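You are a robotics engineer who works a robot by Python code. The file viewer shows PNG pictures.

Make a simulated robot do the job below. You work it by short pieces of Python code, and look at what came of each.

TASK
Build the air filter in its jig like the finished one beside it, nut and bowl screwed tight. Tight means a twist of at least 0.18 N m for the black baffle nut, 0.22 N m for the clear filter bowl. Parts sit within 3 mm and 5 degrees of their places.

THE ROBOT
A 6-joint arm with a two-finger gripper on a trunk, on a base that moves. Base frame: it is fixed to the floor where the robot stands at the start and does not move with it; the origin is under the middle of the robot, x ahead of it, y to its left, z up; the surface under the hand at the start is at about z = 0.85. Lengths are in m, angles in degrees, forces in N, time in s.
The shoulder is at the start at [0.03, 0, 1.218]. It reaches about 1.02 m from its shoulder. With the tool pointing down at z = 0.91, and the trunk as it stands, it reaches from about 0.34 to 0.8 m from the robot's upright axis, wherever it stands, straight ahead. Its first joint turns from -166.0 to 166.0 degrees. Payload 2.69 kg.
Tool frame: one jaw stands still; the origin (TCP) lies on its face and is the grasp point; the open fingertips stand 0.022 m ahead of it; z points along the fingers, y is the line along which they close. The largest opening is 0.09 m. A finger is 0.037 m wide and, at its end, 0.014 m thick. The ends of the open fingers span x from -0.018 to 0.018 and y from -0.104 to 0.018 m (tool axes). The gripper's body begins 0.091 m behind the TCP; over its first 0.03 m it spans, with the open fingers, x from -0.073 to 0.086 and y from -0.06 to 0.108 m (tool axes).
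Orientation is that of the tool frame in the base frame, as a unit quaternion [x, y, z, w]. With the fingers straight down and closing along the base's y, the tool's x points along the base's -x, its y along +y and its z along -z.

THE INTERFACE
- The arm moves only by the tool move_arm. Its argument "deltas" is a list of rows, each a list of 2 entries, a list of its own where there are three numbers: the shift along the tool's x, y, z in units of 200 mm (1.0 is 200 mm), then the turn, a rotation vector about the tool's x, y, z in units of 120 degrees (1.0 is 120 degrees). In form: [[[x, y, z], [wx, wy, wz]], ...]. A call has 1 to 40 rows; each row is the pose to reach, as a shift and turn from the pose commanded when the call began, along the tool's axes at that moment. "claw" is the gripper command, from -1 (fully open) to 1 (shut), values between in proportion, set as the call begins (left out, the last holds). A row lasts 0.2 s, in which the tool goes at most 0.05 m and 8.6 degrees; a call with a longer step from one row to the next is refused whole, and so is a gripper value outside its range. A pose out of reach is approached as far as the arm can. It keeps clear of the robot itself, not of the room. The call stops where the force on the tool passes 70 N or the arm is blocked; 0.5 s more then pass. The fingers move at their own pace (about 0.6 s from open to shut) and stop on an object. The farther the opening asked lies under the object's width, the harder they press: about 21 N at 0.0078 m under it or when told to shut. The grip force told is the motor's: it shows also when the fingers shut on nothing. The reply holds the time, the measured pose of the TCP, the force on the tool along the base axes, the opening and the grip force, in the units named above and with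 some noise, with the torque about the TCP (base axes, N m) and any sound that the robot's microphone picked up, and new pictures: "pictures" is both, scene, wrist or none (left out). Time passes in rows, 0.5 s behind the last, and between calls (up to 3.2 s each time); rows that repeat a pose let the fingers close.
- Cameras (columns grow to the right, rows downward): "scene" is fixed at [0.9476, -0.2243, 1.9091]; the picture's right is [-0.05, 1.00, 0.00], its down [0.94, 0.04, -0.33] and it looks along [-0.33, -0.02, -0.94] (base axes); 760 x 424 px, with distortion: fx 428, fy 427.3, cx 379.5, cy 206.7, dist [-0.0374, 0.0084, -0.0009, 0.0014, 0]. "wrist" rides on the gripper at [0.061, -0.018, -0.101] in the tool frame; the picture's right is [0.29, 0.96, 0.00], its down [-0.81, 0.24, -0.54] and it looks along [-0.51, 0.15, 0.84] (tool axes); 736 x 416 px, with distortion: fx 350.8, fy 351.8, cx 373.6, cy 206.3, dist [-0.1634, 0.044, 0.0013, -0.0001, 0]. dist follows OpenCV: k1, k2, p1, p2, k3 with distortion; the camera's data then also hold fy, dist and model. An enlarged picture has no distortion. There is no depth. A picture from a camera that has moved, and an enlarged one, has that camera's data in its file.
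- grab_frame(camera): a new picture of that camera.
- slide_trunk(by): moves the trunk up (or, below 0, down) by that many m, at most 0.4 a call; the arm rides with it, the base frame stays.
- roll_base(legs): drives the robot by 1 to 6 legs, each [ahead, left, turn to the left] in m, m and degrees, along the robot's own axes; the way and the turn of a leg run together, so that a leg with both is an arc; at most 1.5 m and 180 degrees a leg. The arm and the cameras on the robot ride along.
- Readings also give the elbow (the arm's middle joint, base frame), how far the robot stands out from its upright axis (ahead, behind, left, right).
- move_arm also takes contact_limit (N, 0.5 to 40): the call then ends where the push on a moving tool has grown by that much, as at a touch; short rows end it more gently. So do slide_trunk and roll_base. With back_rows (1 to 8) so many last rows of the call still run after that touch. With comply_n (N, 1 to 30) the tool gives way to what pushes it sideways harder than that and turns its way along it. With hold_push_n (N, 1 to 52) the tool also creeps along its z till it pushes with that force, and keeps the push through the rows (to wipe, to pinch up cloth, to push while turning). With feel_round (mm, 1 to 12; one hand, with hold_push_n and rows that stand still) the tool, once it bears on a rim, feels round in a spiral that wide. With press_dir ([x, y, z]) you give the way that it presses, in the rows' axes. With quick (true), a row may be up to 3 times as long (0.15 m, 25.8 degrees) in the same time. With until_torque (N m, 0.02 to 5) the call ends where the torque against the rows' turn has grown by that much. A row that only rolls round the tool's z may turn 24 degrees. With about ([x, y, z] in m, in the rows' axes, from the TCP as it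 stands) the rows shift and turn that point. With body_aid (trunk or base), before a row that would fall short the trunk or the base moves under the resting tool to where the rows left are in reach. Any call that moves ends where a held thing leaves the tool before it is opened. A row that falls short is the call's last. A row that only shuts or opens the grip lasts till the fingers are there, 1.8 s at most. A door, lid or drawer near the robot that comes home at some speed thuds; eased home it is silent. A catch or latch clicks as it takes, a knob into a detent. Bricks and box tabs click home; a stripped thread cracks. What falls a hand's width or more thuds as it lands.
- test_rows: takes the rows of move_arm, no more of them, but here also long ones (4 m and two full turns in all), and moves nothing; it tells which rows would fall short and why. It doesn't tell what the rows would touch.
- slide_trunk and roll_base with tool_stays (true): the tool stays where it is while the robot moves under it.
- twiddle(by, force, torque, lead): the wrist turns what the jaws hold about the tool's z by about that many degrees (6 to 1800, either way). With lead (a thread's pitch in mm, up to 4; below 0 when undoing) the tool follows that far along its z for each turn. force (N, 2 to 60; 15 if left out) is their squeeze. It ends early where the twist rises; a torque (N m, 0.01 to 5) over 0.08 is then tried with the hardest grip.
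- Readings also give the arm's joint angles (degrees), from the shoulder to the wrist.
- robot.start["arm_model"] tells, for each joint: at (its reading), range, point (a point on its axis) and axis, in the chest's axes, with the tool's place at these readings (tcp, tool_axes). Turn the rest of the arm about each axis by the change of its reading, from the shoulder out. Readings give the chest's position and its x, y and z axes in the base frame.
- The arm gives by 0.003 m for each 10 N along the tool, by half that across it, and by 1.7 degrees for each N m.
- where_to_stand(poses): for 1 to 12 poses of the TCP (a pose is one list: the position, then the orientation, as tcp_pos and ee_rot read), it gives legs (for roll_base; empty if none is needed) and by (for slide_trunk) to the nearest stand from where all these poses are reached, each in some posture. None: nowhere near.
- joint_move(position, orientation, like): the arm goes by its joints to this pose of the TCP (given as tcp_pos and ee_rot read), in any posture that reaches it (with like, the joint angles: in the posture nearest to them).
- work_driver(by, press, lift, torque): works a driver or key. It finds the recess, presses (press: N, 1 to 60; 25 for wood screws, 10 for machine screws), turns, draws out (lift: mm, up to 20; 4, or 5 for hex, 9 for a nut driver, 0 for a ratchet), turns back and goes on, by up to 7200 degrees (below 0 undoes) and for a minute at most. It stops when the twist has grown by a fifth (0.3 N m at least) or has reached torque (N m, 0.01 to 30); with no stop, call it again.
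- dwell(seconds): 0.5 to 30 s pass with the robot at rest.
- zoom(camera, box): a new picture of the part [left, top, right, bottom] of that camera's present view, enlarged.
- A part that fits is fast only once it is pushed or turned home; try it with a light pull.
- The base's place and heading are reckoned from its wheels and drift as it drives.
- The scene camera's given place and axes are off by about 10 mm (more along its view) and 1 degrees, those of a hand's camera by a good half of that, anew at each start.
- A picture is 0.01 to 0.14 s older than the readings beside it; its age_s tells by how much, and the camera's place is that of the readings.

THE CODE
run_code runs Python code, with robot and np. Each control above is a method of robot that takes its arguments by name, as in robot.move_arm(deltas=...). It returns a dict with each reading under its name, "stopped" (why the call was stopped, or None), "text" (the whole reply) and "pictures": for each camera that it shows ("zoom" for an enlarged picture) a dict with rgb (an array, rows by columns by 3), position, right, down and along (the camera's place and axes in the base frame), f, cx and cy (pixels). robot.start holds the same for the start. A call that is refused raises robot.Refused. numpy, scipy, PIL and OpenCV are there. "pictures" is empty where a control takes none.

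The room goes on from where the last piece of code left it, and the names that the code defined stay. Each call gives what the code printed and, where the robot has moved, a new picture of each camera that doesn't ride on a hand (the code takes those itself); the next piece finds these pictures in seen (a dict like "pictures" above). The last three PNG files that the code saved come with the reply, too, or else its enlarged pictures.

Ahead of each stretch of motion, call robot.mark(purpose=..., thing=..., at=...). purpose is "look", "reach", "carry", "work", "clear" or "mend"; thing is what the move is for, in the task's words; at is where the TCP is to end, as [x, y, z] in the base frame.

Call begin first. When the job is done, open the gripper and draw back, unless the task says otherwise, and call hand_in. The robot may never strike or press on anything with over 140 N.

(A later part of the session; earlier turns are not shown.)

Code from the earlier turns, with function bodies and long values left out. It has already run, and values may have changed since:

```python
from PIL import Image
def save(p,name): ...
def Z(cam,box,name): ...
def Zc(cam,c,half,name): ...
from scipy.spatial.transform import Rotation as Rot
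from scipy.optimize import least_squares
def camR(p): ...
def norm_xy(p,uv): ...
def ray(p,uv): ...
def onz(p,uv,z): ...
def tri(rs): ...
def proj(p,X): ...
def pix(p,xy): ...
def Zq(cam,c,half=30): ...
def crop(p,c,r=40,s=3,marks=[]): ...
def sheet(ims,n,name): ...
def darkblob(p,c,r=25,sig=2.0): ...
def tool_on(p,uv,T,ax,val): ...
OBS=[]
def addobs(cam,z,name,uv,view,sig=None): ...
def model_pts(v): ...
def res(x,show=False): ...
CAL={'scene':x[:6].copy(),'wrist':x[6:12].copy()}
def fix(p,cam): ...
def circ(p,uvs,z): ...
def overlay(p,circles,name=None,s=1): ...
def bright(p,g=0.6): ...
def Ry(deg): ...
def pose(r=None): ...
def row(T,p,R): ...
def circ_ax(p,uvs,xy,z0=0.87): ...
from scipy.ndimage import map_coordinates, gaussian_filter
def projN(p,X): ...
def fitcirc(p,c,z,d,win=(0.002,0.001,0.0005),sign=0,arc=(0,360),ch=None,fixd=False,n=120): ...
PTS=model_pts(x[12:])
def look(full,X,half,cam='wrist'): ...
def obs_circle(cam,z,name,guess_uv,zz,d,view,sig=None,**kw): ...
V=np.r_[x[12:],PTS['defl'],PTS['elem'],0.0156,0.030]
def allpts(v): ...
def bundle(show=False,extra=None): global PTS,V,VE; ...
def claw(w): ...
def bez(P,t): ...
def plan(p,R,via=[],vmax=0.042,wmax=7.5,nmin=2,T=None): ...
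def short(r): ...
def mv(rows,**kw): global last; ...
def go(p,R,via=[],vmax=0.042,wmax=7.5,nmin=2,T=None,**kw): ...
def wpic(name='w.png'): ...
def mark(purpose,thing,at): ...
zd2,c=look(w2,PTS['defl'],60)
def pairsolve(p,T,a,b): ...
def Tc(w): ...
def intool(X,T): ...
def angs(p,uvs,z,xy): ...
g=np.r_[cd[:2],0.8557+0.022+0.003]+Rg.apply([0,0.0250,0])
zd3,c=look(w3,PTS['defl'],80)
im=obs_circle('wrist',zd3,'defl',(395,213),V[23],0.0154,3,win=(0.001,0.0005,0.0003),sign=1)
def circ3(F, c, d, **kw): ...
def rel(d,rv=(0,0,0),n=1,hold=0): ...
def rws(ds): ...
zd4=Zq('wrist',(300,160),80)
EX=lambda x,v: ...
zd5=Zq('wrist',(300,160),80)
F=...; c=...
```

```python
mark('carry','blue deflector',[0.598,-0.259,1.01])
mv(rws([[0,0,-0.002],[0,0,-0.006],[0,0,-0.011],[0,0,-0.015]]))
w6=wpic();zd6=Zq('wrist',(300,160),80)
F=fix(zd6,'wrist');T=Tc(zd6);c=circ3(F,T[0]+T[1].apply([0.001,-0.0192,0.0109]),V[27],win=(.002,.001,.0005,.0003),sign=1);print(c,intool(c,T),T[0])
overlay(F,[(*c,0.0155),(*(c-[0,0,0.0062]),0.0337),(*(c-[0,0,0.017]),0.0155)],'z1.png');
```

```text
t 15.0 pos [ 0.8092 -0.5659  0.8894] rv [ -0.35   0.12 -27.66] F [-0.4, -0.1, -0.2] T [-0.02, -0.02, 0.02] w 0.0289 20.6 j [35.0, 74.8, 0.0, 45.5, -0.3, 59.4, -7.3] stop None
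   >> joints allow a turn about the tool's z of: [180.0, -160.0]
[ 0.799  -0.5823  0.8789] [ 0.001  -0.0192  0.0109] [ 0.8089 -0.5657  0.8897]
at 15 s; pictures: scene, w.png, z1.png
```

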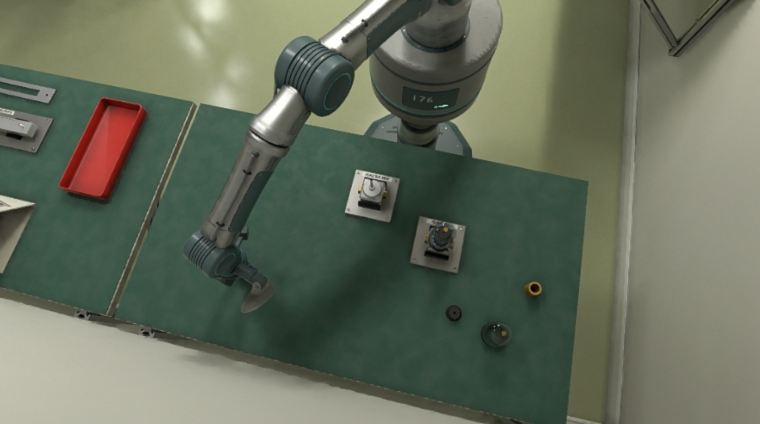

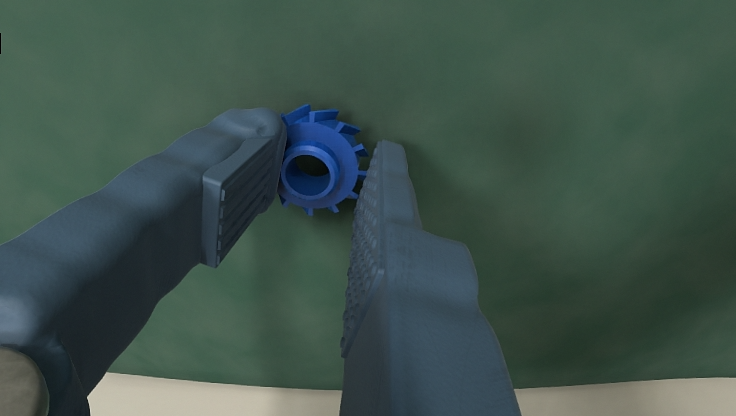

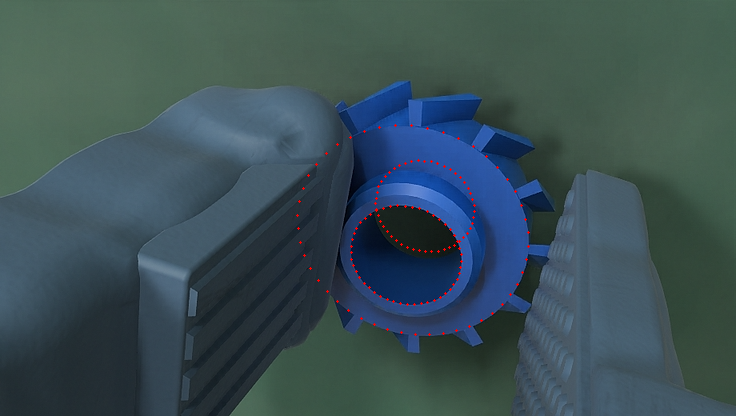

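```python
hd=np.array([0.001,-0.0192,0.0109])
Rp=Ry(-28)
p=np.r_[V[:2],1.02]-Rp.apply([hd[0],hd[1],0])
mark('carry','blue deflector',[p[0],p[1],0.9415])
go(p,Rp,via=[pose()[0]+[0,0,0.13],p+[0.04,-0.06,0.02]],vmax=0.04)
w7=wpic()
zd7=Zq('wrist',(310,110),110)
F=fix(zd7,'wrist');T=Tc(zd7);c=circ3(F,T[0]+T[1].apply(hd),V[27],win=(.002,.001,.0005,.0003),sign=1);print(c,intool(c,T),T[0])
overlay(F,[(*c,0.0155),(*V[:2],V[9]-0.054,0.0425),(*V[:2],V[9]-0.047,0.014)],'z1.png');
for k in PTS: print(k,proj(fix(w7,'wrist'),PTS[k]).round(0),end=' ')
```

```text
t 19.3 pos [ 0.5995 -0.2608  1.0194] rv [  0.     0.12 -27.66] F [0.2, 0.3, 0.9] T [0.02, -0.01, 0.0] w 0.0289 20.7 j [17.5, 24.8, 0.0, 126.8, 0.1, 28.2, 9.9] stop None
   >> joints allow a turn about the tool's z of: [160.0, -180.0]
[ 0.5901 -0.2783  1.0079] [ 0.0002 -0.0193  0.0123] [ 0.5991 -0.2613  1.0201]
jTL [266.   5.] jTR [422.   4.] jBL [283. 152.] jBR [414. 153.] fTL [527. 137.] fTR [642. 142.] fBL [502. 245.] fBR [601. 244.] stud [327. 135.] fdrain [672. 321.] fnut [643. 285.] nut [582. 318.] drain [694. 395.] corner [ 7398. -2865.] tip [-324.  291.] defl [135. 319.] elem [777. 263.]
at 19 s; pictures: scene, w.png, z1.png
```

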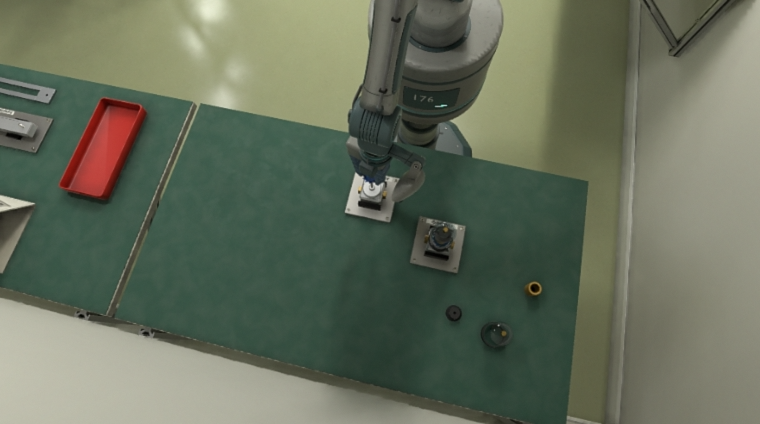

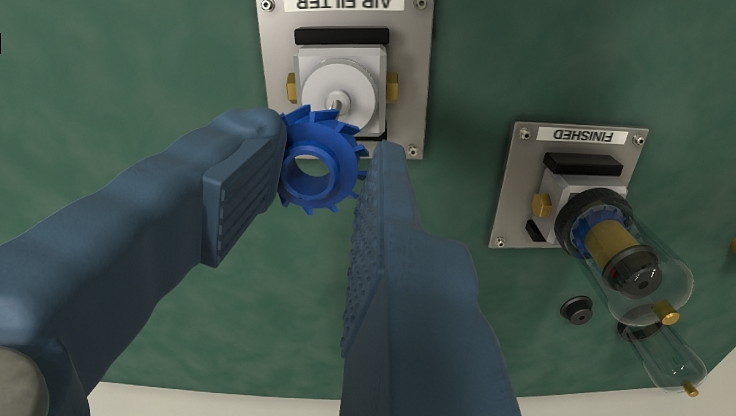

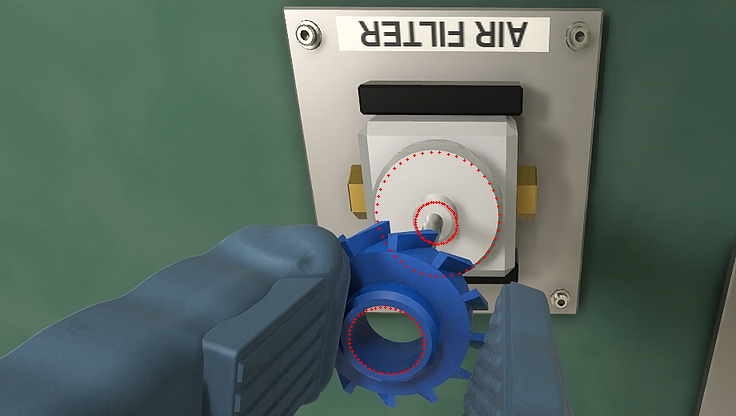

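```python
tmp={}
for k in ['jTL','jTR','jBR','fTL','fTR','fBL','fdrain','fnut','nut','drain']:
    tmp[k]=look(w7,PTS[k],50)
sheet([crop(z,c,50,3,[c]) for z,c in tmp.values()],4,'s.png')
zd7=Zq('wrist',(300,160),80)
F=fix(zd7,'wrist');T=Tc(zd7);c=circ3(F,T[0]+T[1].apply(hd),V[27],win=(.0005,.0003));print(c,intool(c,T),T[0])
overlay(F,[(*(T[0]+T[1].apply(hd)),0.0155),(*(T[0]+T[1].apply(hd)-[0,0,0.0062]),0.0337)],'z1.png');
zs7=Zq('scene',(373,185),30);S=fix(zs7,'scene')
overlay(S,[(*c,0.0155),(*(c-[0,0,0.0062]),0.0337),(*PTS['stud'],0.004)],'z2.png');
```

```text
[ 0.5893 -0.2779  1.0092] [ 0.0011 -0.0192  0.0109] [ 0.5991 -0.2613  1.0201]
at 19 s; pictures: s.png, z1.png, z2.png
```

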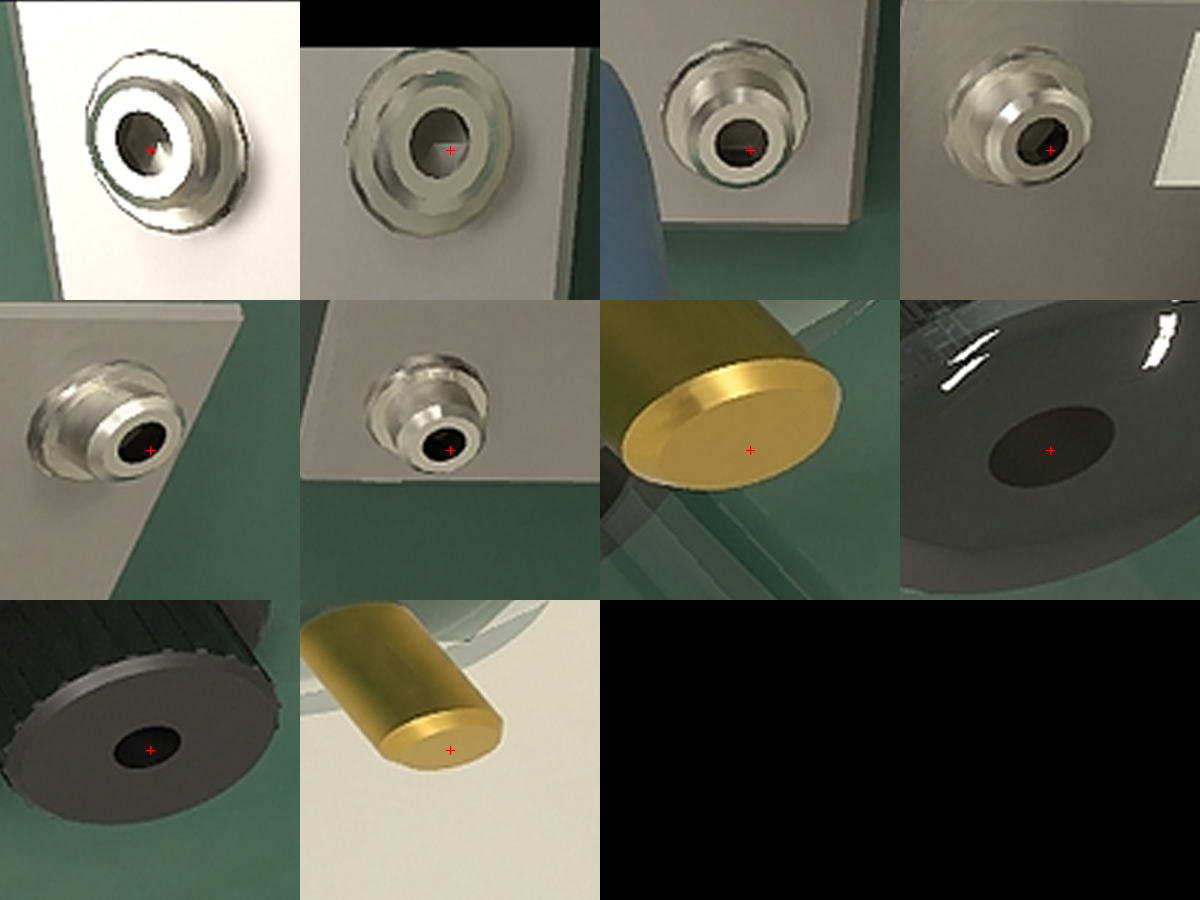

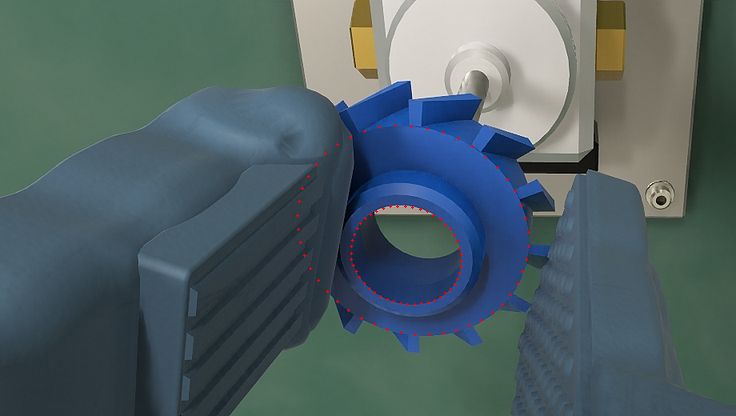

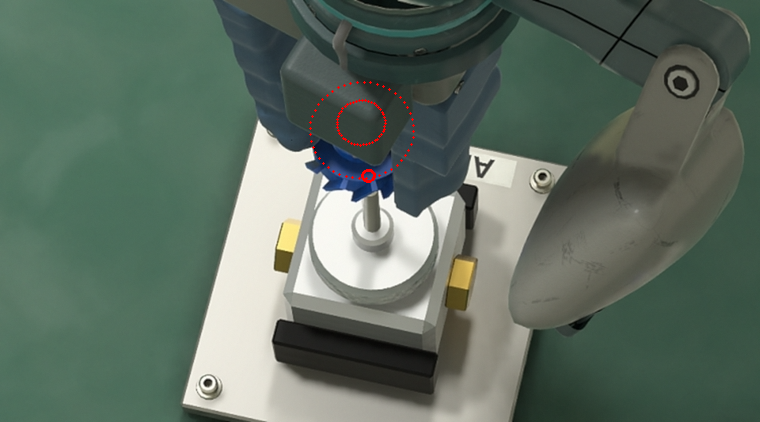

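```python
def addsheet(tmp,pts,view,cell=300,s=3,sig=None):
    for k,uv in pts.items():
        z,c=tmp[k];addobs('wrist',z,k,c+(np.array(uv)%cell-cell/2)/s,view,sig)
addsheet(tmp,dict(jTL=(143,142),jTR=(440,143),jBR=(742,143),fTL=(1043,141),fTR=(142,443),fBL=(444,444),fdrain=(738,435),fnut=(1051,447),nut=(147,747),drain=(447,748)),7)
bundle(True,EX)
def fixv(p,view):
    q=fix(p,'wrist');e=VE[view];R=Rot.from_rotvec(e[3:]).as_matrix()@camR(q);q['position']=q['position']+e[:3];q['right'],q['down'],q['along']=R.T;return q
def Tv(p,view):
    e=VE[view];q=dict(p);R=Rot.from_rotvec(e[3:]).as_matrix()@camR(p);q['position']=p['position']+e[:3];q['right'],q['down'],q['along']=R.T;return Tc(q)
F=fixv(zd7,7);T=Tv(zd7,7);c=circ3(F,T[0]+T[1].apply(hd),V[27],win=(.001,.0005,.0003),arc=(-130,130),sign=1);hd=intool(c,T);print(c,hd,T[0],'jig',V[:2])
zj7=Zq('wrist',(338,85),45);Fj=fixv(zj7,7);overlay(Fj,[(*V[:2],V[9]-0.054,0.0425),(*V[:2],V[9]-0.048,0.0125)],'z1.png');
```

```text
scene 0 fnut [ 1.2088 -1.6096]
cost 32.35453592114957 86
wrist [ 0.0061 -0.0004  0.0068  0.0063 -0.0042 -0.0118] [0.0017 0.0017 0.0011 0.0011 0.0016 0.0022]
scene [-0.0063  0.014  -0.0023 -0.0229 -0.0095  0.0115]
jx 0.5907±1.6; jy -0.2760±1.7; ja -0.1877±2.4; fx 0.7144±1.9; fy -0.1064±1.9; fa -0.1874±2.4; hx 0.0529±0.1; hy 0.0509±0.1; zs 0.8645±0.9; zstud 0.9670±1.0; zfd 1.0007±1.0; zfn 0.9731±0.9; nx 0.8819±2.1; ny -0.0686±2.1; nz 0.8672±1.0; dx 0.9282±2.2; dy 0.0238±2.3; dz 0.9510±1.0; cx 0.5280±2.2; cy 0.2931±2.1; zt 0.8500±0.8; bx 0.7991±1.9; by -0.5833±1.9; bz 0.8670±0.9; ex 0.8200±2.2; ey 0.1192±2.2; ez 0.8849±1.0; Db 0.0156±0.1; De 0.0300±0.2
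0 [ 0.0003 -0.0004  0.0003 -0.     -0.0008 -0.0023]
1 [-0.0003  0.0003 -0.0009 -0.0001  0.0005  0.0004]
2 [ 0.0007  0.     -0.      0.     -0.0005  0.0001]
3 [ 0.0005 -0.0005  0.0003 -0.0003 -0.0003 -0.    ]
4 [-0.001   0.0001 -0.0001  0.      0.0005 -0.0002]
7 [ 0.0002  0.0001  0.0002  0.0002  0.0007 -0.    ]
[ 0.5902 -0.277   1.0088] [ 0.0007 -0.0182  0.0115] [ 0.5992 -0.2612  1.0203] jig [ 0.5907 -0.276 ]
at 19 s; pictures: z1.png
```

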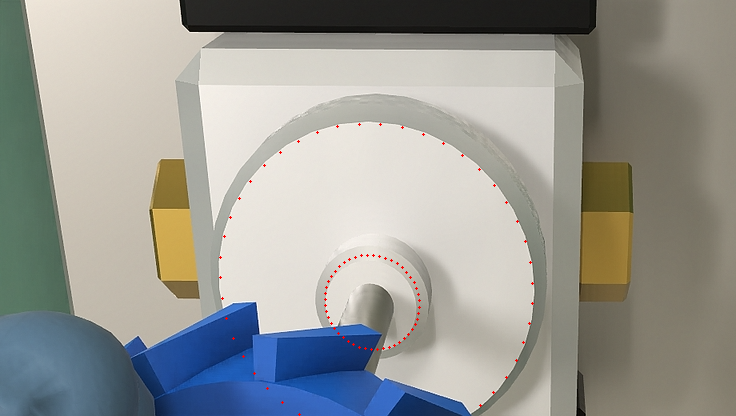

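```python
ZB=V[9]-0.054
p=np.r_[V[:2],ZB+0.017+0.011]-Rp.apply(hd)
go(p,Rp,via=[p+[0,0,0.05]],vmax=0.016,T=T)
w8=wpic();zd8=Zq('wrist',(295,190),110);F=fix(zd8,'wrist');T=Tc(zd8)
overlay(F,[(*(T[0]+T[1].apply(hd)),0.0156),(*PTS['stud'],0.004),(*V[:2],ZB,0.0425)],'z1.png');print(T[0],p)
tmp={k:look(w8,PTS[k],50) for k in ['stud','jBR','fTL','fBL']}
sheet([crop(z,c,50,3,[c]) for z,c in tmp.values()],4,'s.png')
```

```text
t 21.0 pos [ 0.6007 -0.2598  0.9498] rv [  0.     0.12 -28.24] F [0.4, 0.4, 0.0] T [-0.02, 0.0, 0.0] w 0.0289 20.8 j [17.3, 34.1, 0.0, 126.8, 0.1, 19.0, 10.6] stop None
   >> joints allow a turn about the tool's z of: [160.0, -180.0]
[ 0.601  -0.2592  0.9513] [ 0.5999 -0.2603  0.9526]
at 21 s; pictures: scene, w.png, z1.png, s.png
```

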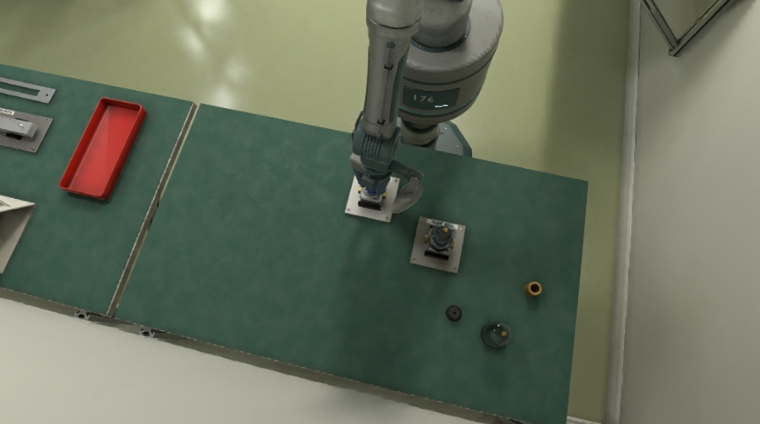

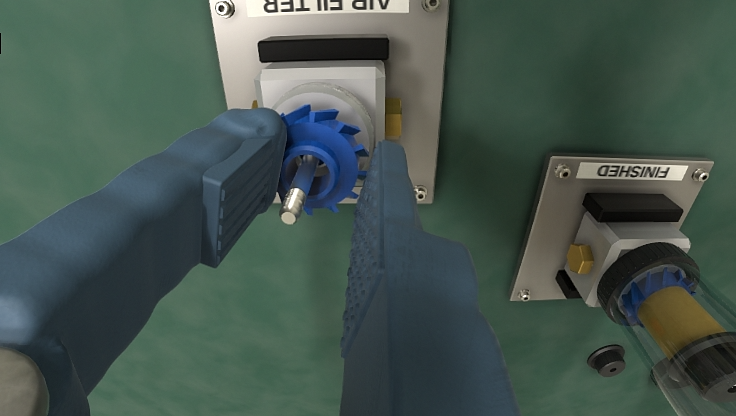

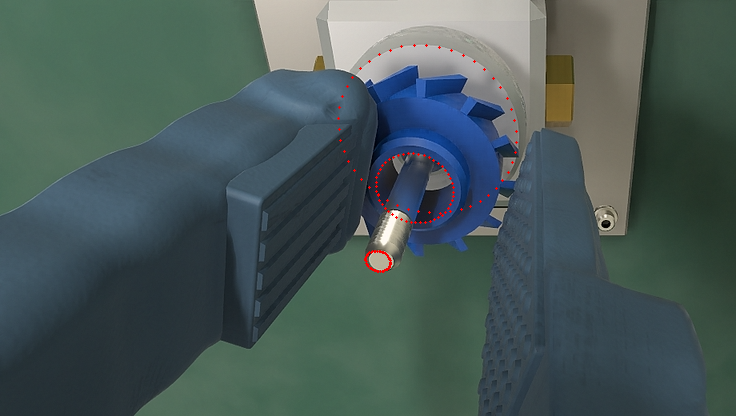

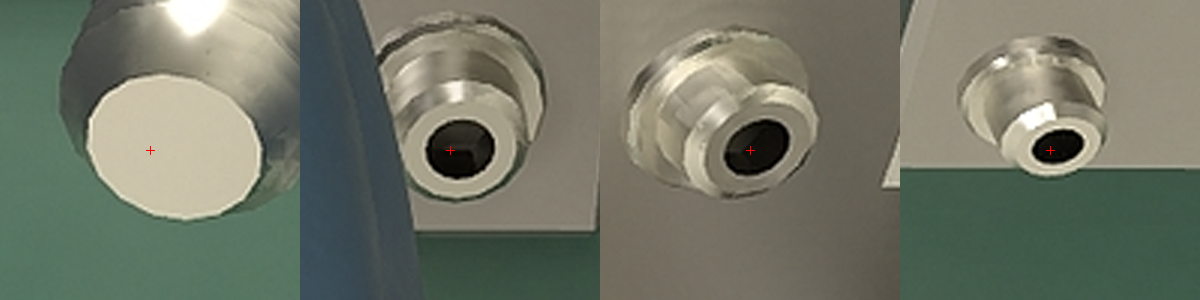

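```python
addsheet(tmp,dict(stud=(175,146),jBR=(460,149),fTL=(756,147),fBL=(1057,146)),8)
bundle(True,EX);ZB=V[9]-0.054
T=Tv(zd6,4);F=fix(zd6,'wrist');T=Tc(zd6);hd=intool(circ3(F,T[0]+T[1].apply(hd),V[27],win=(.001,.0005,.0003),sign=1),T)
T=Tv(w8,8);d=intool(np.r_[V[:2],ZB+0.017],T)-hd;print(hd,d)
assert np.abs(d[:2]).max()<0.003
mv(rws([[d[0]*min(i/2,1),d[1]*min(i/2,1),(d[2]+0.003)*i/8] for i in range(1,9)]),contact_limit=4)
w9=wpic();zd9=Zq('wrist',(295,170),90);F=fix(zd9,'wrist');T=Tc(zd9)
overlay(F,[(*(T[0]+T[1].apply(hd)),0.0156),(*PTS['stud'],0.004),(*V[:2],ZB,0.0425)],'z1.png');print(T[0]+T[1].apply(hd),V[:2],ZB+0.017)
```

```text
scene 0 fnut [ 1.2109 -1.6134]
cost 33.18923660613505 94
wrist [ 0.0058 -0.0001  0.0068  0.0063 -0.0045 -0.0111] [0.0016 0.0016 0.0011 0.001  0.0014 0.0019]
scene [-0.0066  0.0143 -0.0029 -0.0229 -0.0093  0.0119]
jx 0.5911±1.5; jy -0.2762±1.6; ja -0.1882±2.1; fx 0.7149±1.7; fy -0.1065±1.7; fa -0.1879±2.1; hx 0.0530±0.1; hy 0.0510±0.1; zs 0.8645±0.9; zstud 0.9670±1.0; zfd 1.0007±1.0; zfn 0.9732±0.9; nx 0.8825±1.9; ny -0.0688±1.9; nz 0.8671±0.9; dx 0.9289±1.9; dy 0.0236±2.0; dz 0.9511±1.0; cx 0.5286±1.9; cy 0.2932±1.9; zt 0.8500±0.8; bx 0.7994±1.8; by -0.5837±1.8; bz 0.8670±0.9; ex 0.8207±1.9; ey 0.1192±2.0; ez 0.8849±1.0; Db 0.0156±0.1; De 0.0300±0.2
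0 [ 0.0003 -0.0002  0.0003 -0.0001 -0.0008 -0.002 ]
1 [-0.0003  0.0004 -0.0009 -0.0001  0.0004  0.0007]
2 [ 0.0007  0.      0.      0.     -0.0005  0.0001]
3 [ 0.0005 -0.0006  0.0003 -0.0003 -0.0003 -0.    ]
4 [-0.001   0.     -0.0001  0.      0.0005 -0.0002]
7 [0.0002 0.0003 0.0001 0.0002 0.0007 0.0002]
8 [-0.0001 -0.0002  0.0002  0.0001  0.     -0.0006]
[ 0.0007 -0.0184  0.0108] [ 0.     -0.0009  0.0106]
t 22.5 pos [ 0.6002 -0.2596  0.9459] rv [  0.     0.   -28.24] F [0.5, 0.2, 0.5] T [0.0, 0.04, 0.01] w 0.0289 20.6 j [17.3, 34.7, 0.0, 126.8, 0.1, 18.3, 10.5] stop stopped in row 5: the force on the tool changed by as much as was asked; the commanded pose now lies on the row's line, as far along as the tool got
   >> joints allow a turn about the tool's z of: [160.0, -180.0]
   >> stopped in row 5: the force on the tool changed by as much as was asked; the commanded pose now lies on the row's line, as far along as the tool got
[ 0.5904 -0.2752  0.9358] [ 0.5911 -0.2762] 0.9300449583449072
at 23 s; pictures: scene, w.png, z1.png
```

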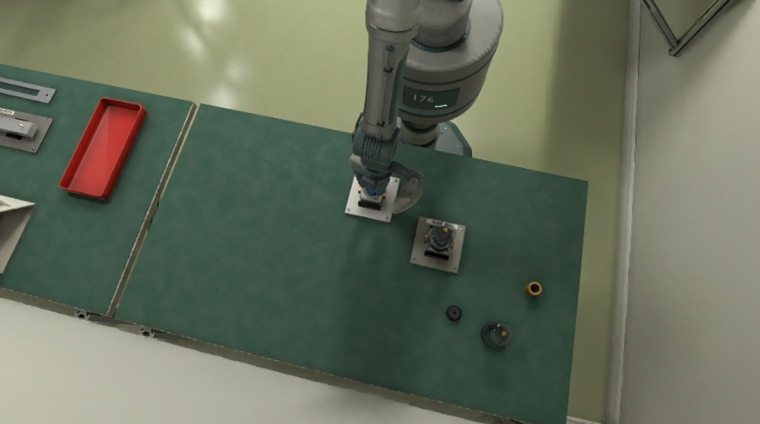

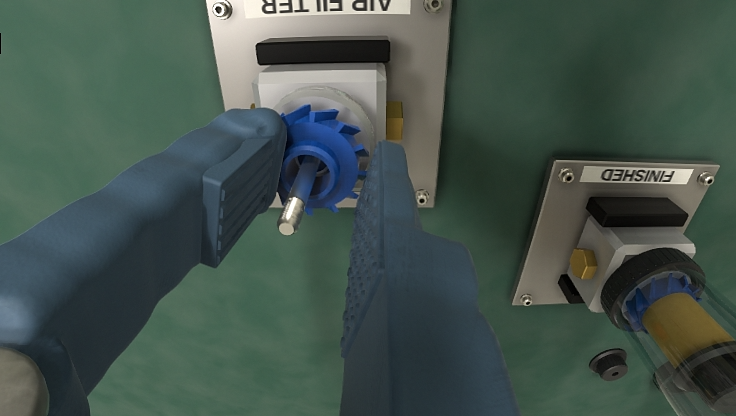

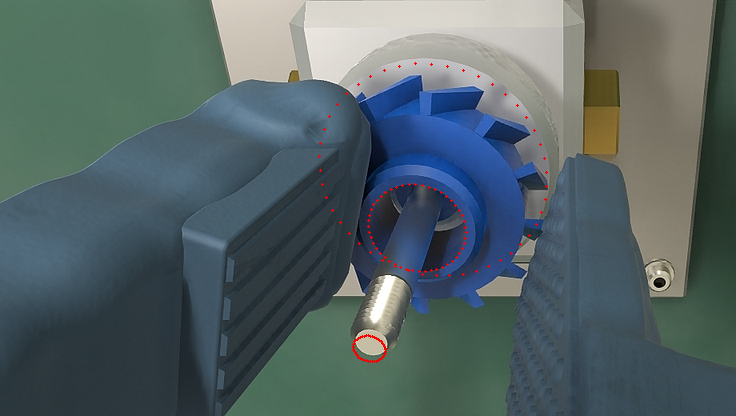

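```python
def autoview(w,view,names,show='s.png'):
    ims=[]
    for k in names:
        z,c=look(w,PTS[k],45);F=fix(z,'wrist')
        if k=='stud': 
            best=None
            for dx in (-.001,0,.001):
                for dy in (-.001,0,.001):
                    r,e=fitcirc(F,PTS[k][:2]+[dx,dy],PTS[k][2],0.0039,win=(.0008,.0004,.0003),fixd=True,n=36,sign=-1)
                    if best is None or e<best[1]: best=(r,e)
            r,e=best
        else: r,e=fitcirc(F,PTS[k],PTS[k][2],0.0043,win=(.0018,.0008,.0004),sign=1,n=48)
        u=proj(F,r[:3]);addobs('wrist',z,k,u,view);q=dict(F);q['rgb']=overlay(F,[r]);ims.append(crop(q,u,50,2,[u]));print(k,r,round(e*1000,3))
    if show: sheet(ims,len(ims),show)
def solveview(view):
    os_=[o for o in OBS if o['cam']=='wrist' and o['view']==view];c=CAL['wrist'];dR=Rot.from_rotvec(c[3:]).as_matrix()
    def f(e):
        r=[];ER=Rot.from_rotvec(e[3:]).as_matrix()
        for o in os_:
            q=(ER@o['R']@dR).T@(PTS[o['name']]-o['t']-o['R']@c[:3]-e[:3]);r+=list((q[:2]/q[2]-o['n'])/o['sig'])
        return np.r_[r,e/([.001]*3+[.002]*3)]
    s=least_squares(f,np.zeros(6),x_scale=0.001);VE[view]=s.x;print('view',view,s.x,'max res',np.abs(s.fun).max().round(2))
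autoview(w9,9,['stud','jTL','jTR','jBR','fTL','fBL']);solveview(9)
T=Tv(w9,9);d=intool(np.r_[V[:2],ZB+0.017],T)-hd;print(d)
z=Zq('wrist',(305,170),40);F=fixv(z,9);save(bright(z),'z1.png')
overlay(F,[(*(T[0]+T[1].apply(hd)),0.0156),(*V[:2],ZB+0.006,0.0125)],'z2.png');
```

```text
stud [ 0.5902 -0.2755  0.967   0.0039] 0.037
jTL [ 0.529  -0.3156  0.8645  0.0034] 0.01
jTR [ 0.5481 -0.2158  0.8645  0.0034] 0.013
jBR [ 0.6519 -0.2356  0.8645  0.0034] 0.013
fTL [ 0.6528 -0.1464  0.8645  0.0034] 0.015
fBL [ 0.7567 -0.1663  0.8645  0.0033] 0.024
view 9 [ 0.0006 -0.0004  0.0005 -0.0005  0.0006  0.0011] max res 0.56
[-0.0004 -0.0004  0.0062]
at 23 s; pictures: s.png, z1.png, z2.png
```

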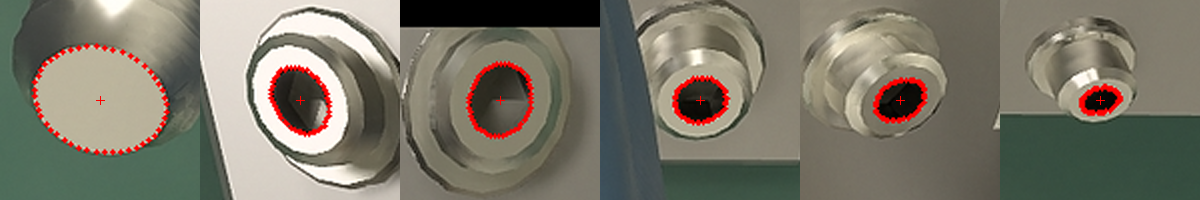

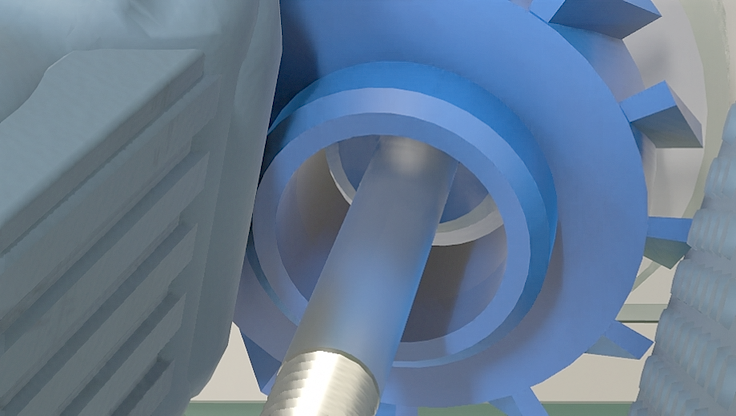

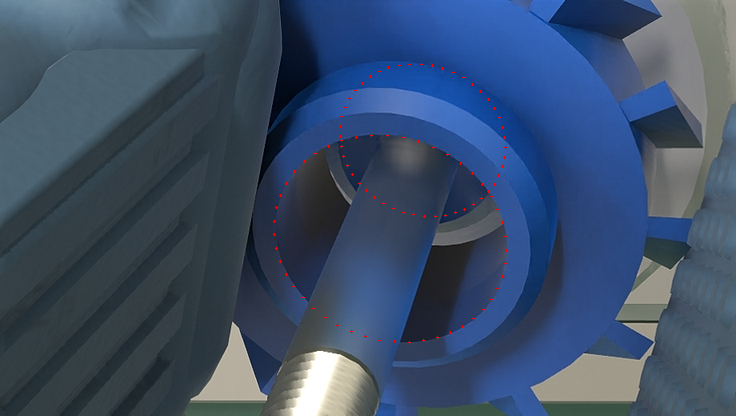

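```python
mv(rws([[d[0],d[1],0.0002]]+[[d[0],d[1],(d[2]+0.003)*i/8] for i in range(1,9)]),contact_limit=5)
w10=wpic();autoview(w10,10,['stud','jTL','jTR','jBR','fTL','fBL'],None);solveview(10)
T=Tv(w10,10);d=intool(np.r_[V[:2],ZB+0.017],T)-hd;print(d)
z=Zq('wrist',(305,160),75);F=fixv(z,10)
overlay(F,[(*(T[0]+T[1].apply(hd)),0.0156),(*V[:2],ZB,0.0425)],'z1.png');
```

```text
t 24.7 pos [ 0.6002 -0.2605  0.9397] rv [  0.     0.   -28.24] F [0.4, 0.2, 0.0] T [0.01, 0.01, -0.01] w 0.0289 20.4 j [17.4, 35.7, 0.0, 126.7, 0.0, 17.5, 10.5] stop stopped in row 8: the force on the tool changed by as much as was asked; the commanded pose now lies on the row's line, as far along as the tool got
   >> joints allow a turn about the tool's z of: [160.0, -180.0]
   >> stopped in row 8: the force on the tool changed by as much as was asked; the commanded pose now lies on the row's line, as far along as the tool got
stud [ 0.5916 -0.2772  0.967   0.0039] 0.053
jTL [ 0.53   -0.3171  0.8645  0.0034] 0.014
jTR [ 0.5491 -0.2169  0.8645  0.0034] 0.012
jBR [ 0.6533 -0.2368  0.8645  0.0034] 0.017
fTL [ 0.6542 -0.1472  0.8645  0.0034] 0.015
fBL [ 0.7584 -0.1672  0.8645  0.0034] 0.028
view 10 [-0.0004  0.001  -0.0002 -0.0011  0.0004  0.0007] max res 0.95
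[-0.      0.0004 -0.0004]
at 25 s; pictures: scene, w.png, z1.png
```

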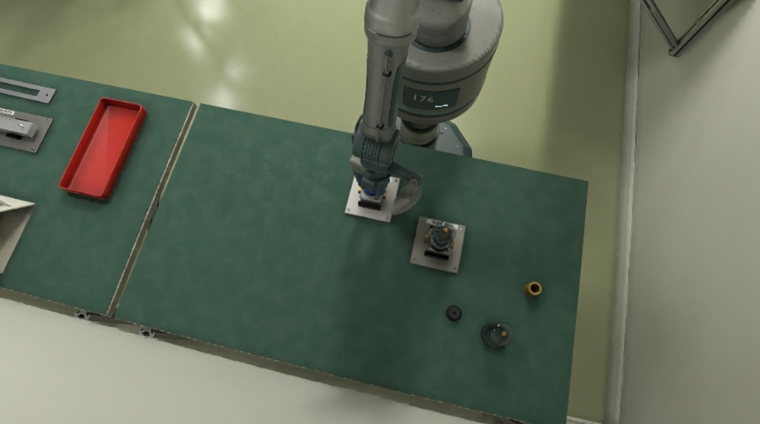

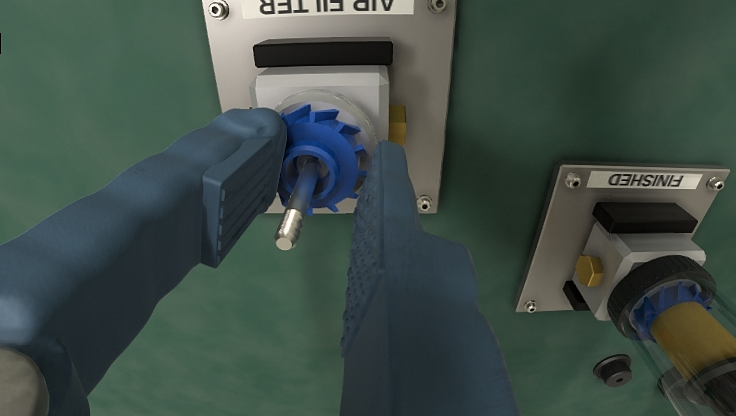

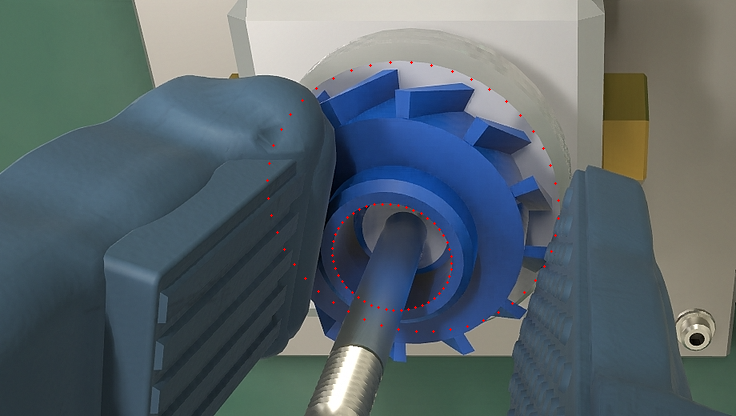

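```python
mark('clear','blue deflector',pose()[0]+[0,0,0.07])
mv(rws([[0,0,-0.0005],[0,0.001,-0.001],[0,0.0025,-0.002],[0,0.003,-0.008],[0,0.003,-0.025],[0,0.003,-0.05],[0,0.003,-0.07]]),claw=claw(0.046))
w11=wpic(None);autoview(w11,11,['stud','jBR','fTL','fTR','fBL'],None);solveview(11)
z=Zq('wrist',(335,105),50);F=fixv(z,11)
overlay(F,[(*V[:2],ZB+0.017,0.0156),(*V[:2],ZB+0.0108,0.0337),(*V[:2],ZB,0.0425)],'z1.png');
Rg=Ry(12)
g=np.r_[PTS['elem'][:2],0.878]+Rg.apply([0,0.015+0.003,0])
rows,path=plan(g+[0,0,0.05],Rg,via=[pose()[0]+[0.02,0.04,0.13],g+[-0.01,-0.02,0.27]],T=Tv(w11,11))
print(np.c_[path,np.linalg.norm(path[:,:2]-PTS['fdrain'][:2],axis=1)])
```

```text
t 26.8 pos [ 0.601  -0.2573  1.0114] rv [  0.     0.   -28.24] F [-1.2, 0.1, 1.0] T [0.02, 0.0, -0.02] w 0.046 0.1 j [17.0, 26.1, 0.0, 126.7, 0.0, 27.0, 11.0] stop None
   >> joints allow a turn about the tool's z of: [160.0, -180.0]
stud [ 0.5898 -0.2769  0.967   0.0039] 0.031
jBR [ 0.6514 -0.236   0.8645  0.005 ] 0.095
fTL [ 0.6527 -0.1473  0.8645  0.005 ] 0.127
fTR [ 0.6709 -0.0475  0.8645  0.0034] 0.032
fBL [ 0.7557 -0.1674  0.8645  0.0033] 0.026
view 11 [ 0.0009  0.0013  0.0009 -0.0028  0.0001 -0.0006] max res 4.57
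[[ 0.6016 -0.2561  1.0153  0.1877]
 [ 0.6037 -0.252   1.0249  0.1831]
 [ 0.6082 -0.2435  1.0389  0.1737]
 [ 0.6158 -0.2294  1.0546  0.158 ]
 [ 0.6265 -0.2096  1.0699  0.1358]
 [ 0.6401 -0.1847  1.083   0.1082]
 [ 0.656  -0.1557  1.0931  0.0768]
 [ 0.6736 -0.1237  1.0998  0.0448]
 [ 0.6924 -0.0896  1.1025  0.0281]
 [ 0.7117 -0.0546  1.1012  0.052 ]
 [ 0.7311 -0.0195  1.0955  0.0885]
 [ 0.7498  0.0144  1.0852  0.1258]
 [ 0.7672  0.0459  1.0703  0.1611]
 [ 0.7825  0.0737  1.051   0.1925]
 [ 0.7951  0.0966  1.0284  0.2183]
 [ 0.8044  0.1136  1.0039  0.2376]
 [ 0.8106  0.125   0.98    0.2505]
 [ 0.8142  0.1316  0.9588  0.258 ]
 [ 0.816   0.135   0.9423  0.2618]
 [ 0.8167  0.1364  0.9317  0.2634]
 [ 0.8169  0.1368  0.928   0.2638]]
at 27 s; pictures: scene, z1.png
```

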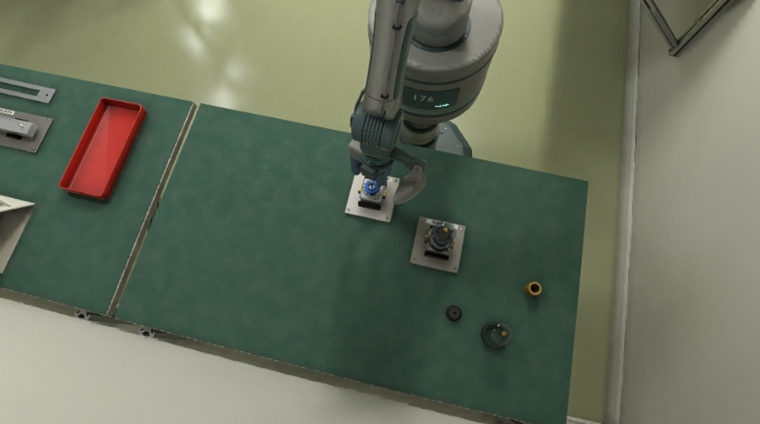

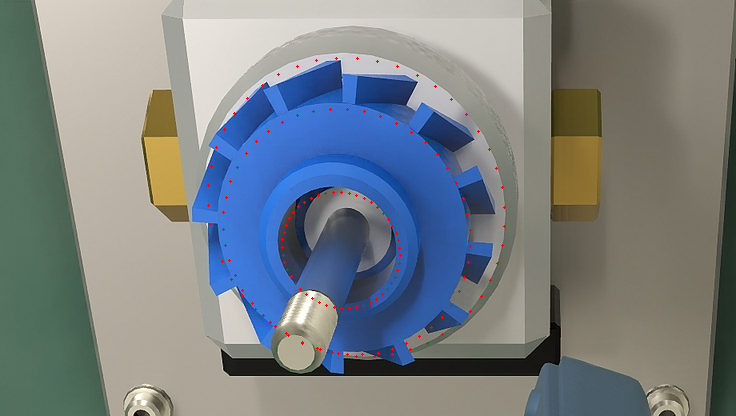

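```python
def ringsearch(F,c,z,d,sign,rad=0.003,step=0.0002,dr=0.0002,arc=(0,360),ch=None):
    im=F['rgb'].astype(float);g=gaussian_filter(im.mean(2) if ch is None else im@np.array(ch,float),1)
    A=np.radians(np.linspace(*arc,36,endpoint=False));E=np.c_[np.cos(A),np.sin(A)]
    o=np.arange(-rad,rad+1e-9,step);C=np.array([(a,b) for a in o for b in o])+np.array(c[:2])
    def samp(r):
        X=(C[:,None,:]+r*E[None]).reshape(-1,2);u=projN(F,np.c_[X,np.full(len(X),z)]);return map_coordinates(g,[u[:,1],u[:,0]],order=1,mode='nearest').reshape(len(C),-1)
    a,b=samp(d/2+dr),samp(d/2-dr);s=(a-b)/(a+b+10);s=np.abs(s) if sign==0 else sign*s
    return C[np.argmax(np.clip(s,-.15,.15).mean(1))]
def autoview(w,view,names,show=None):
    global OBS
    OBS=[o for o in OBS if not(o['cam']=='wrist' and o['view']==view)];ims=[]
    for k in names:
        u=proj(fix(w,'wrist'),PTS[k])
        if not(3<u[0]<732 and 3<u[1]<412): continue
        z,c=look(w,PTS[k],45);F=fix(z,'wrist');d,sg=(0.0039,-1) if k=='stud' else (0.0034,1)
        c=ringsearch(F,PTS[k],PTS[k][2],d,sg);r,e=fitcirc(F,c,PTS[k][2],d,win=(.0004,.0003),sign=sg,n=48)
        u=proj(F,r[:3]);ok=e<5e-5 and abs(r[3]-d)<0.0003
        if ok: addobs('wrist',z,k,u,view)
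        q=dict(F);q['rgb']=overlay(F,[r]);ims.append(crop(q,u,50,2,[u]));print(k,'ok' if ok else ('BAD',r,e),end='; ')
    if show: sheet(ims,len(ims),show)
    solveview(view)
ALL=['stud','jTL','jTR','jBL','jBR','fTL','fTR','fBL','fBR']
autoview(w11,11,ALL)
F=fixv(z,11);c=fitcirc(F,V[:2],ZB+0.017,0.0156,win=(.001,.0004),arc=(-120,120))[0];print(c,V[:2]);c2=fitcirc(F,V[:2],ZB+0.0108,0.0337,win=(.001,.0004))[0];print(c2)
print(angs(F,[(349,75),(427,104),(477,168),(493,247),(467,319)],ZB+0.0108,c2[:2]))
overlay(F,[c,c2,(*V[:2],ZB,0.0425)],'z2.png');
mark('reach','filter element',g)
go(g+[0,0,0.05],Rg,via=[pose()[0]+[0.02,0.04,0.12],g+[-0.01,-0.02,0.25]],T=Tv(w11,11))
w12=wpic();ze2,c=look(w12,PTS['elem'],60);F=fix(ze2,'wrist')
c=ringsearch(F,PTS['elem'],V[26],0.03,0,dr=0.0004,ch=(1,0,0));c=circ3(F,[*c,V[26]],0.030,win=(.001,.0004),ch=(1,0,0));print(c,PTS['elem'],intool(c,Tc(w12)))
overlay(F,[(*c,0.03),(*c[:2],0.85,0.03)],'z1.png');
```

```text
stud ok; jTL ok; jBL ok; jBR ok; fTL ok; fTR ok; fBL ok; fBR ('BAD', array([ 0.7795, -0.0669,  0.8645,  0.0035]), 0.00017253683636010448); view 11 [ 0.0011  0.0007 -0.      0.0003 -0.0014  0.0003] max res 1.13
[ 0.5906 -0.2764  0.93    0.0156] [ 0.5911 -0.2762]
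[ 0.5907 -0.2764  0.9238  0.0338]
[162.4 133.  104.1  73.8  43.1]
t 32.0 pos [0.8194 0.1363 0.9286] rv [ 0.11 -0.34 11.93] F [0.2, -0.4, 0.5] T [-0.02, -0.02, -0.01] w 0.046 0.1 j [-23.6, 59.0, 0.0, 73.3, 0.0, 47.1, 11.4] stop None
   >> joints allow a turn about the tool's z of: [160.0, -180.0]
[0.8191 0.1193 0.8847] [0.8207 0.1192 0.8849] [ 0.0028 -0.0168  0.0447]
at 32 s; pictures: scene, z2.png, w.png, z1.png
```

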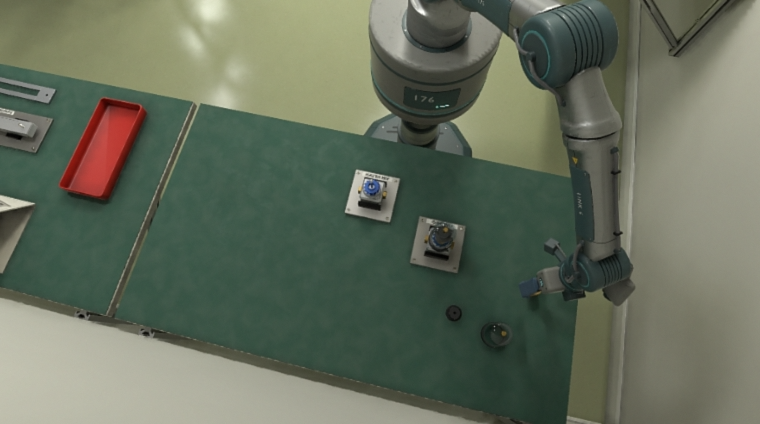

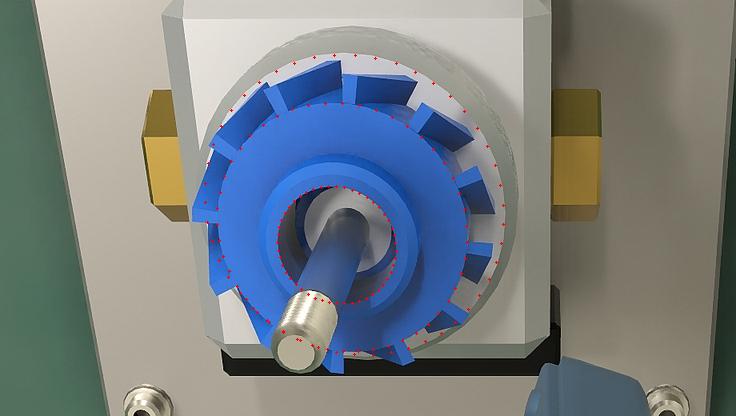

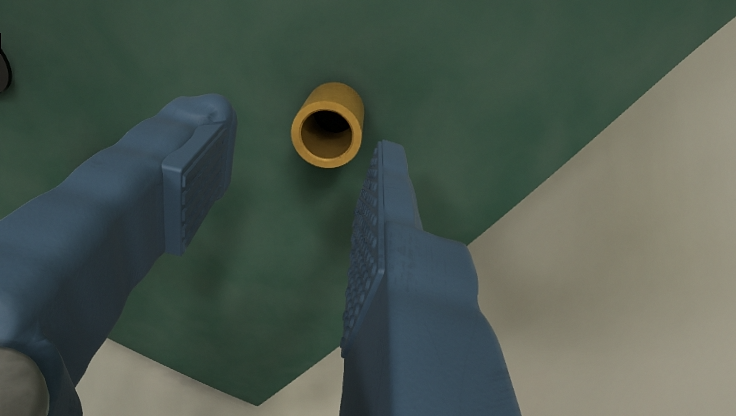

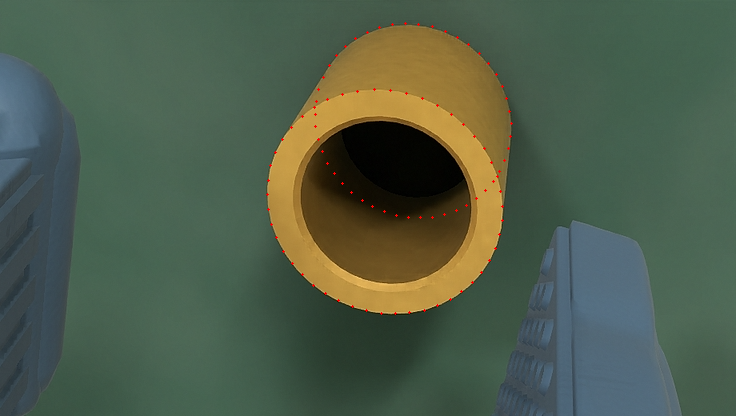

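```python
obs_circle('wrist',ze2,'elem',proj(F,c),V[26],0.03,12,win=(.0005,.0003),ch=(1,0,0))
g=np.r_[c[:2],c[2]-0.007]+Rg.apply([0,0.0172,0])
go(g,Rg,via=[g+[0,0,0.035]],vmax=0.015,T=Tc(w12))
def elem_in_tool(guess,name='z1.png'):
    w=wpic(None);T=Tc(w);X=T[0]+T[1].apply(guess);z,_=look(w,X-[0,0,0.012],85);F=fix(z,'wrist')
    c=ringsearch(F,X,X[2],0.03,0,dr=0.0004,ch=(1,0,0));c=circ3(F,[*c,X[2]],0.030,win=(.001,.0004),ch=(1,0,0))
    b=fitcirc(F,c,c[2]-0.035,0.03,win=(.0015,.0005),fixd=True,arc=np.array([-70,70])+np.degrees(np.arctan2(*(F['position']-c)[1::-1])))[0]
    overlay(F,[(*c,0.03),b],name);print('top',intool(c,T),'bottom',intool(b[:3],T));return intool(c,T),intool(b[:3],T)
he,hb=elem_in_tool([0,-0.0172,-0.007])
assert abs(he[1]+0.0172)<0.003 and abs(he[0])<0.003
mv(rws([[0,he[1]+0.0150,0]]*3),claw=1)
he,hb=elem_in_tool([he[0],-0.0145,he[2]],'z2.png')
```

```text
elem wrist [0.819  0.1193 0.8849 0.03  ] 1.8887292602993468e-05
t 33.6 pos [0.8167 0.1364 0.8775] rv [-0.11  0.   11.93] F [-0.3, 0.1, 0.2] T [0.02, 0.02, -0.02] w 0.046 0.0 j [-23.6, 63.9, 0.0, 72.1, 0.0, 43.8, 11.6] stop None
   >> joints allow a turn about the tool's z of: [160.0, -180.0]
top [-0.     -0.0171 -0.0066] bottom [-0.0004 -0.017   0.0284]
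t 34.5 pos [0.8158 0.134  0.8771] rv [-0.11  0.11 11.82] F [0.8, -0.6, -0.5] T [0.04, -0.01, -0.01] w 0.0288 21.2 j [-23.5, 64.0, 0.0, 71.9, -0.1, 44.0, 11.5] stop None
   >> mean force: [-0.1, -0.16, -0.02]
   >> joints allow a turn about the tool's z of: [160.0, -180.0]
top [-0.0003 -0.0132 -0.0068] bottom [-0.0008 -0.0132  0.0282]
at 35 s; pictures: scene, z1.png, z2.png
```

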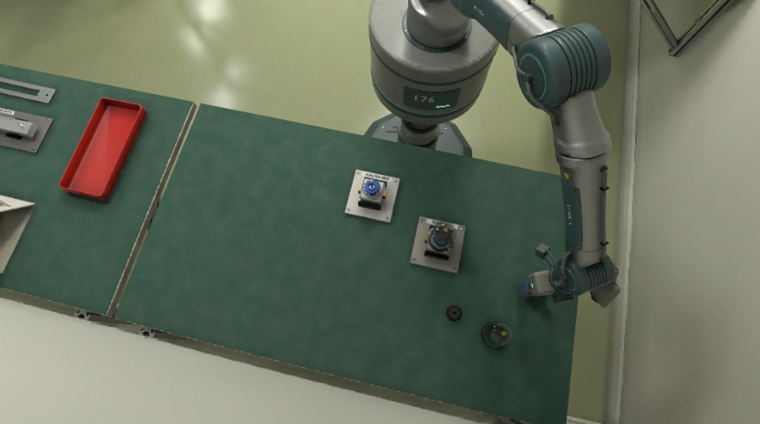

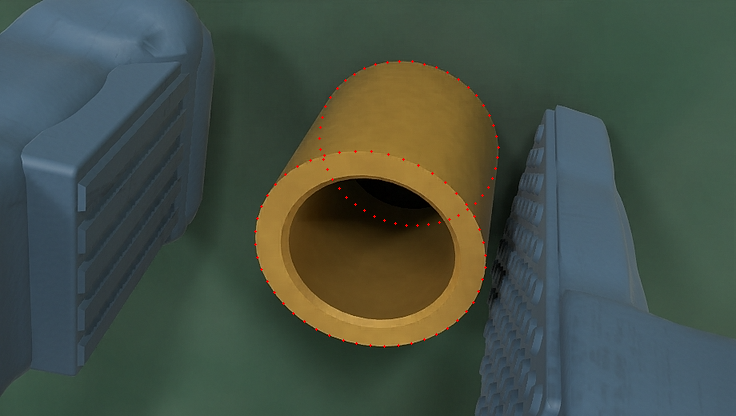

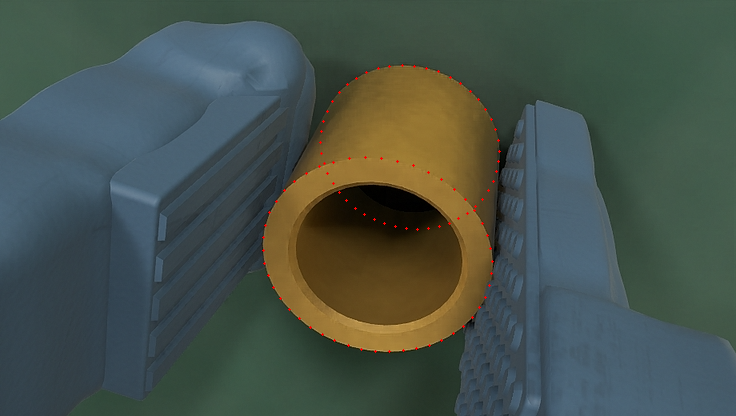

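```python
Rp=Ry(12)
p=np.r_[V[:2],V[9]+0.012]-Rp.apply(hb)
mark('carry','filter element',[p[0],p[1],ZB+0.0108+hb[2]])
via=[pose()[0]+[0,0,0.30],p+[0.0,0.0,0.14]]
rows,path=plan(p,Rp,via=via);dd=np.linalg.norm(path[:,:2]-PTS['fdrain'][:2],axis=1);print(path[dd<0.11,2].min(),path[-5:])
assert path[dd<0.11,2].min()>1.06
mv(rows)
he,hb=elem_in_tool(he)
w13=wpic();autoview(w13,13,ALL[1:]);T=Tv(w13,13);print(T[0]+T[1].apply(hb),V[:2])
```

```text
1.0947274963703615 [[ 0.597  -0.247   1.0533]
 [ 0.5909 -0.2575  1.0358]
 [ 0.5883 -0.2622  1.0207]
 [ 0.5876 -0.2633  1.0107]
 [ 0.5876 -0.2634  1.0073]]
t 40.2 pos [ 0.5892 -0.264   1.0068] rv [ 0.    0.11 11.82] F [0.6, -0.3, -1.6] T [0.01, 0.0, -0.03] w 0.0288 20.8 j [18.4, 25.8, 0.0, 128.6, -0.2, 25.6, -30.2] stop None
   >> joints allow a turn about the tool's z of: [200.0, -140.0]
top [-0.0004 -0.0132 -0.0068] bottom [-0.0008 -0.0132  0.0282]
jTR ok; jBL ok; jBR ('BAD', array([ 0.6509, -0.2328,  0.8645,  0.0034]), 5.91865989928728e-05); fTL ok; fTR ('BAD', array([ 0.6704, -0.0482,  0.8645,  0.0033]), 5.5318597495580195e-05); fBL ('BAD', array([ 0.7568, -0.1672,  0.8645,  0.0033]), 0.00011588906907364198); fBR ('BAD', array([ 0.7756, -0.0692,  0.8645,  0.0037]), 0.00018803283907590292); view 13 [ 0.0021  0.0012 -0.      0.0002 -0.0017  0.0018] max res 2.06
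[ 0.5922 -0.2767  0.9785] [ 0.5911 -0.2762]
at 40 s; pictures: scene, z1.png, w.png
```

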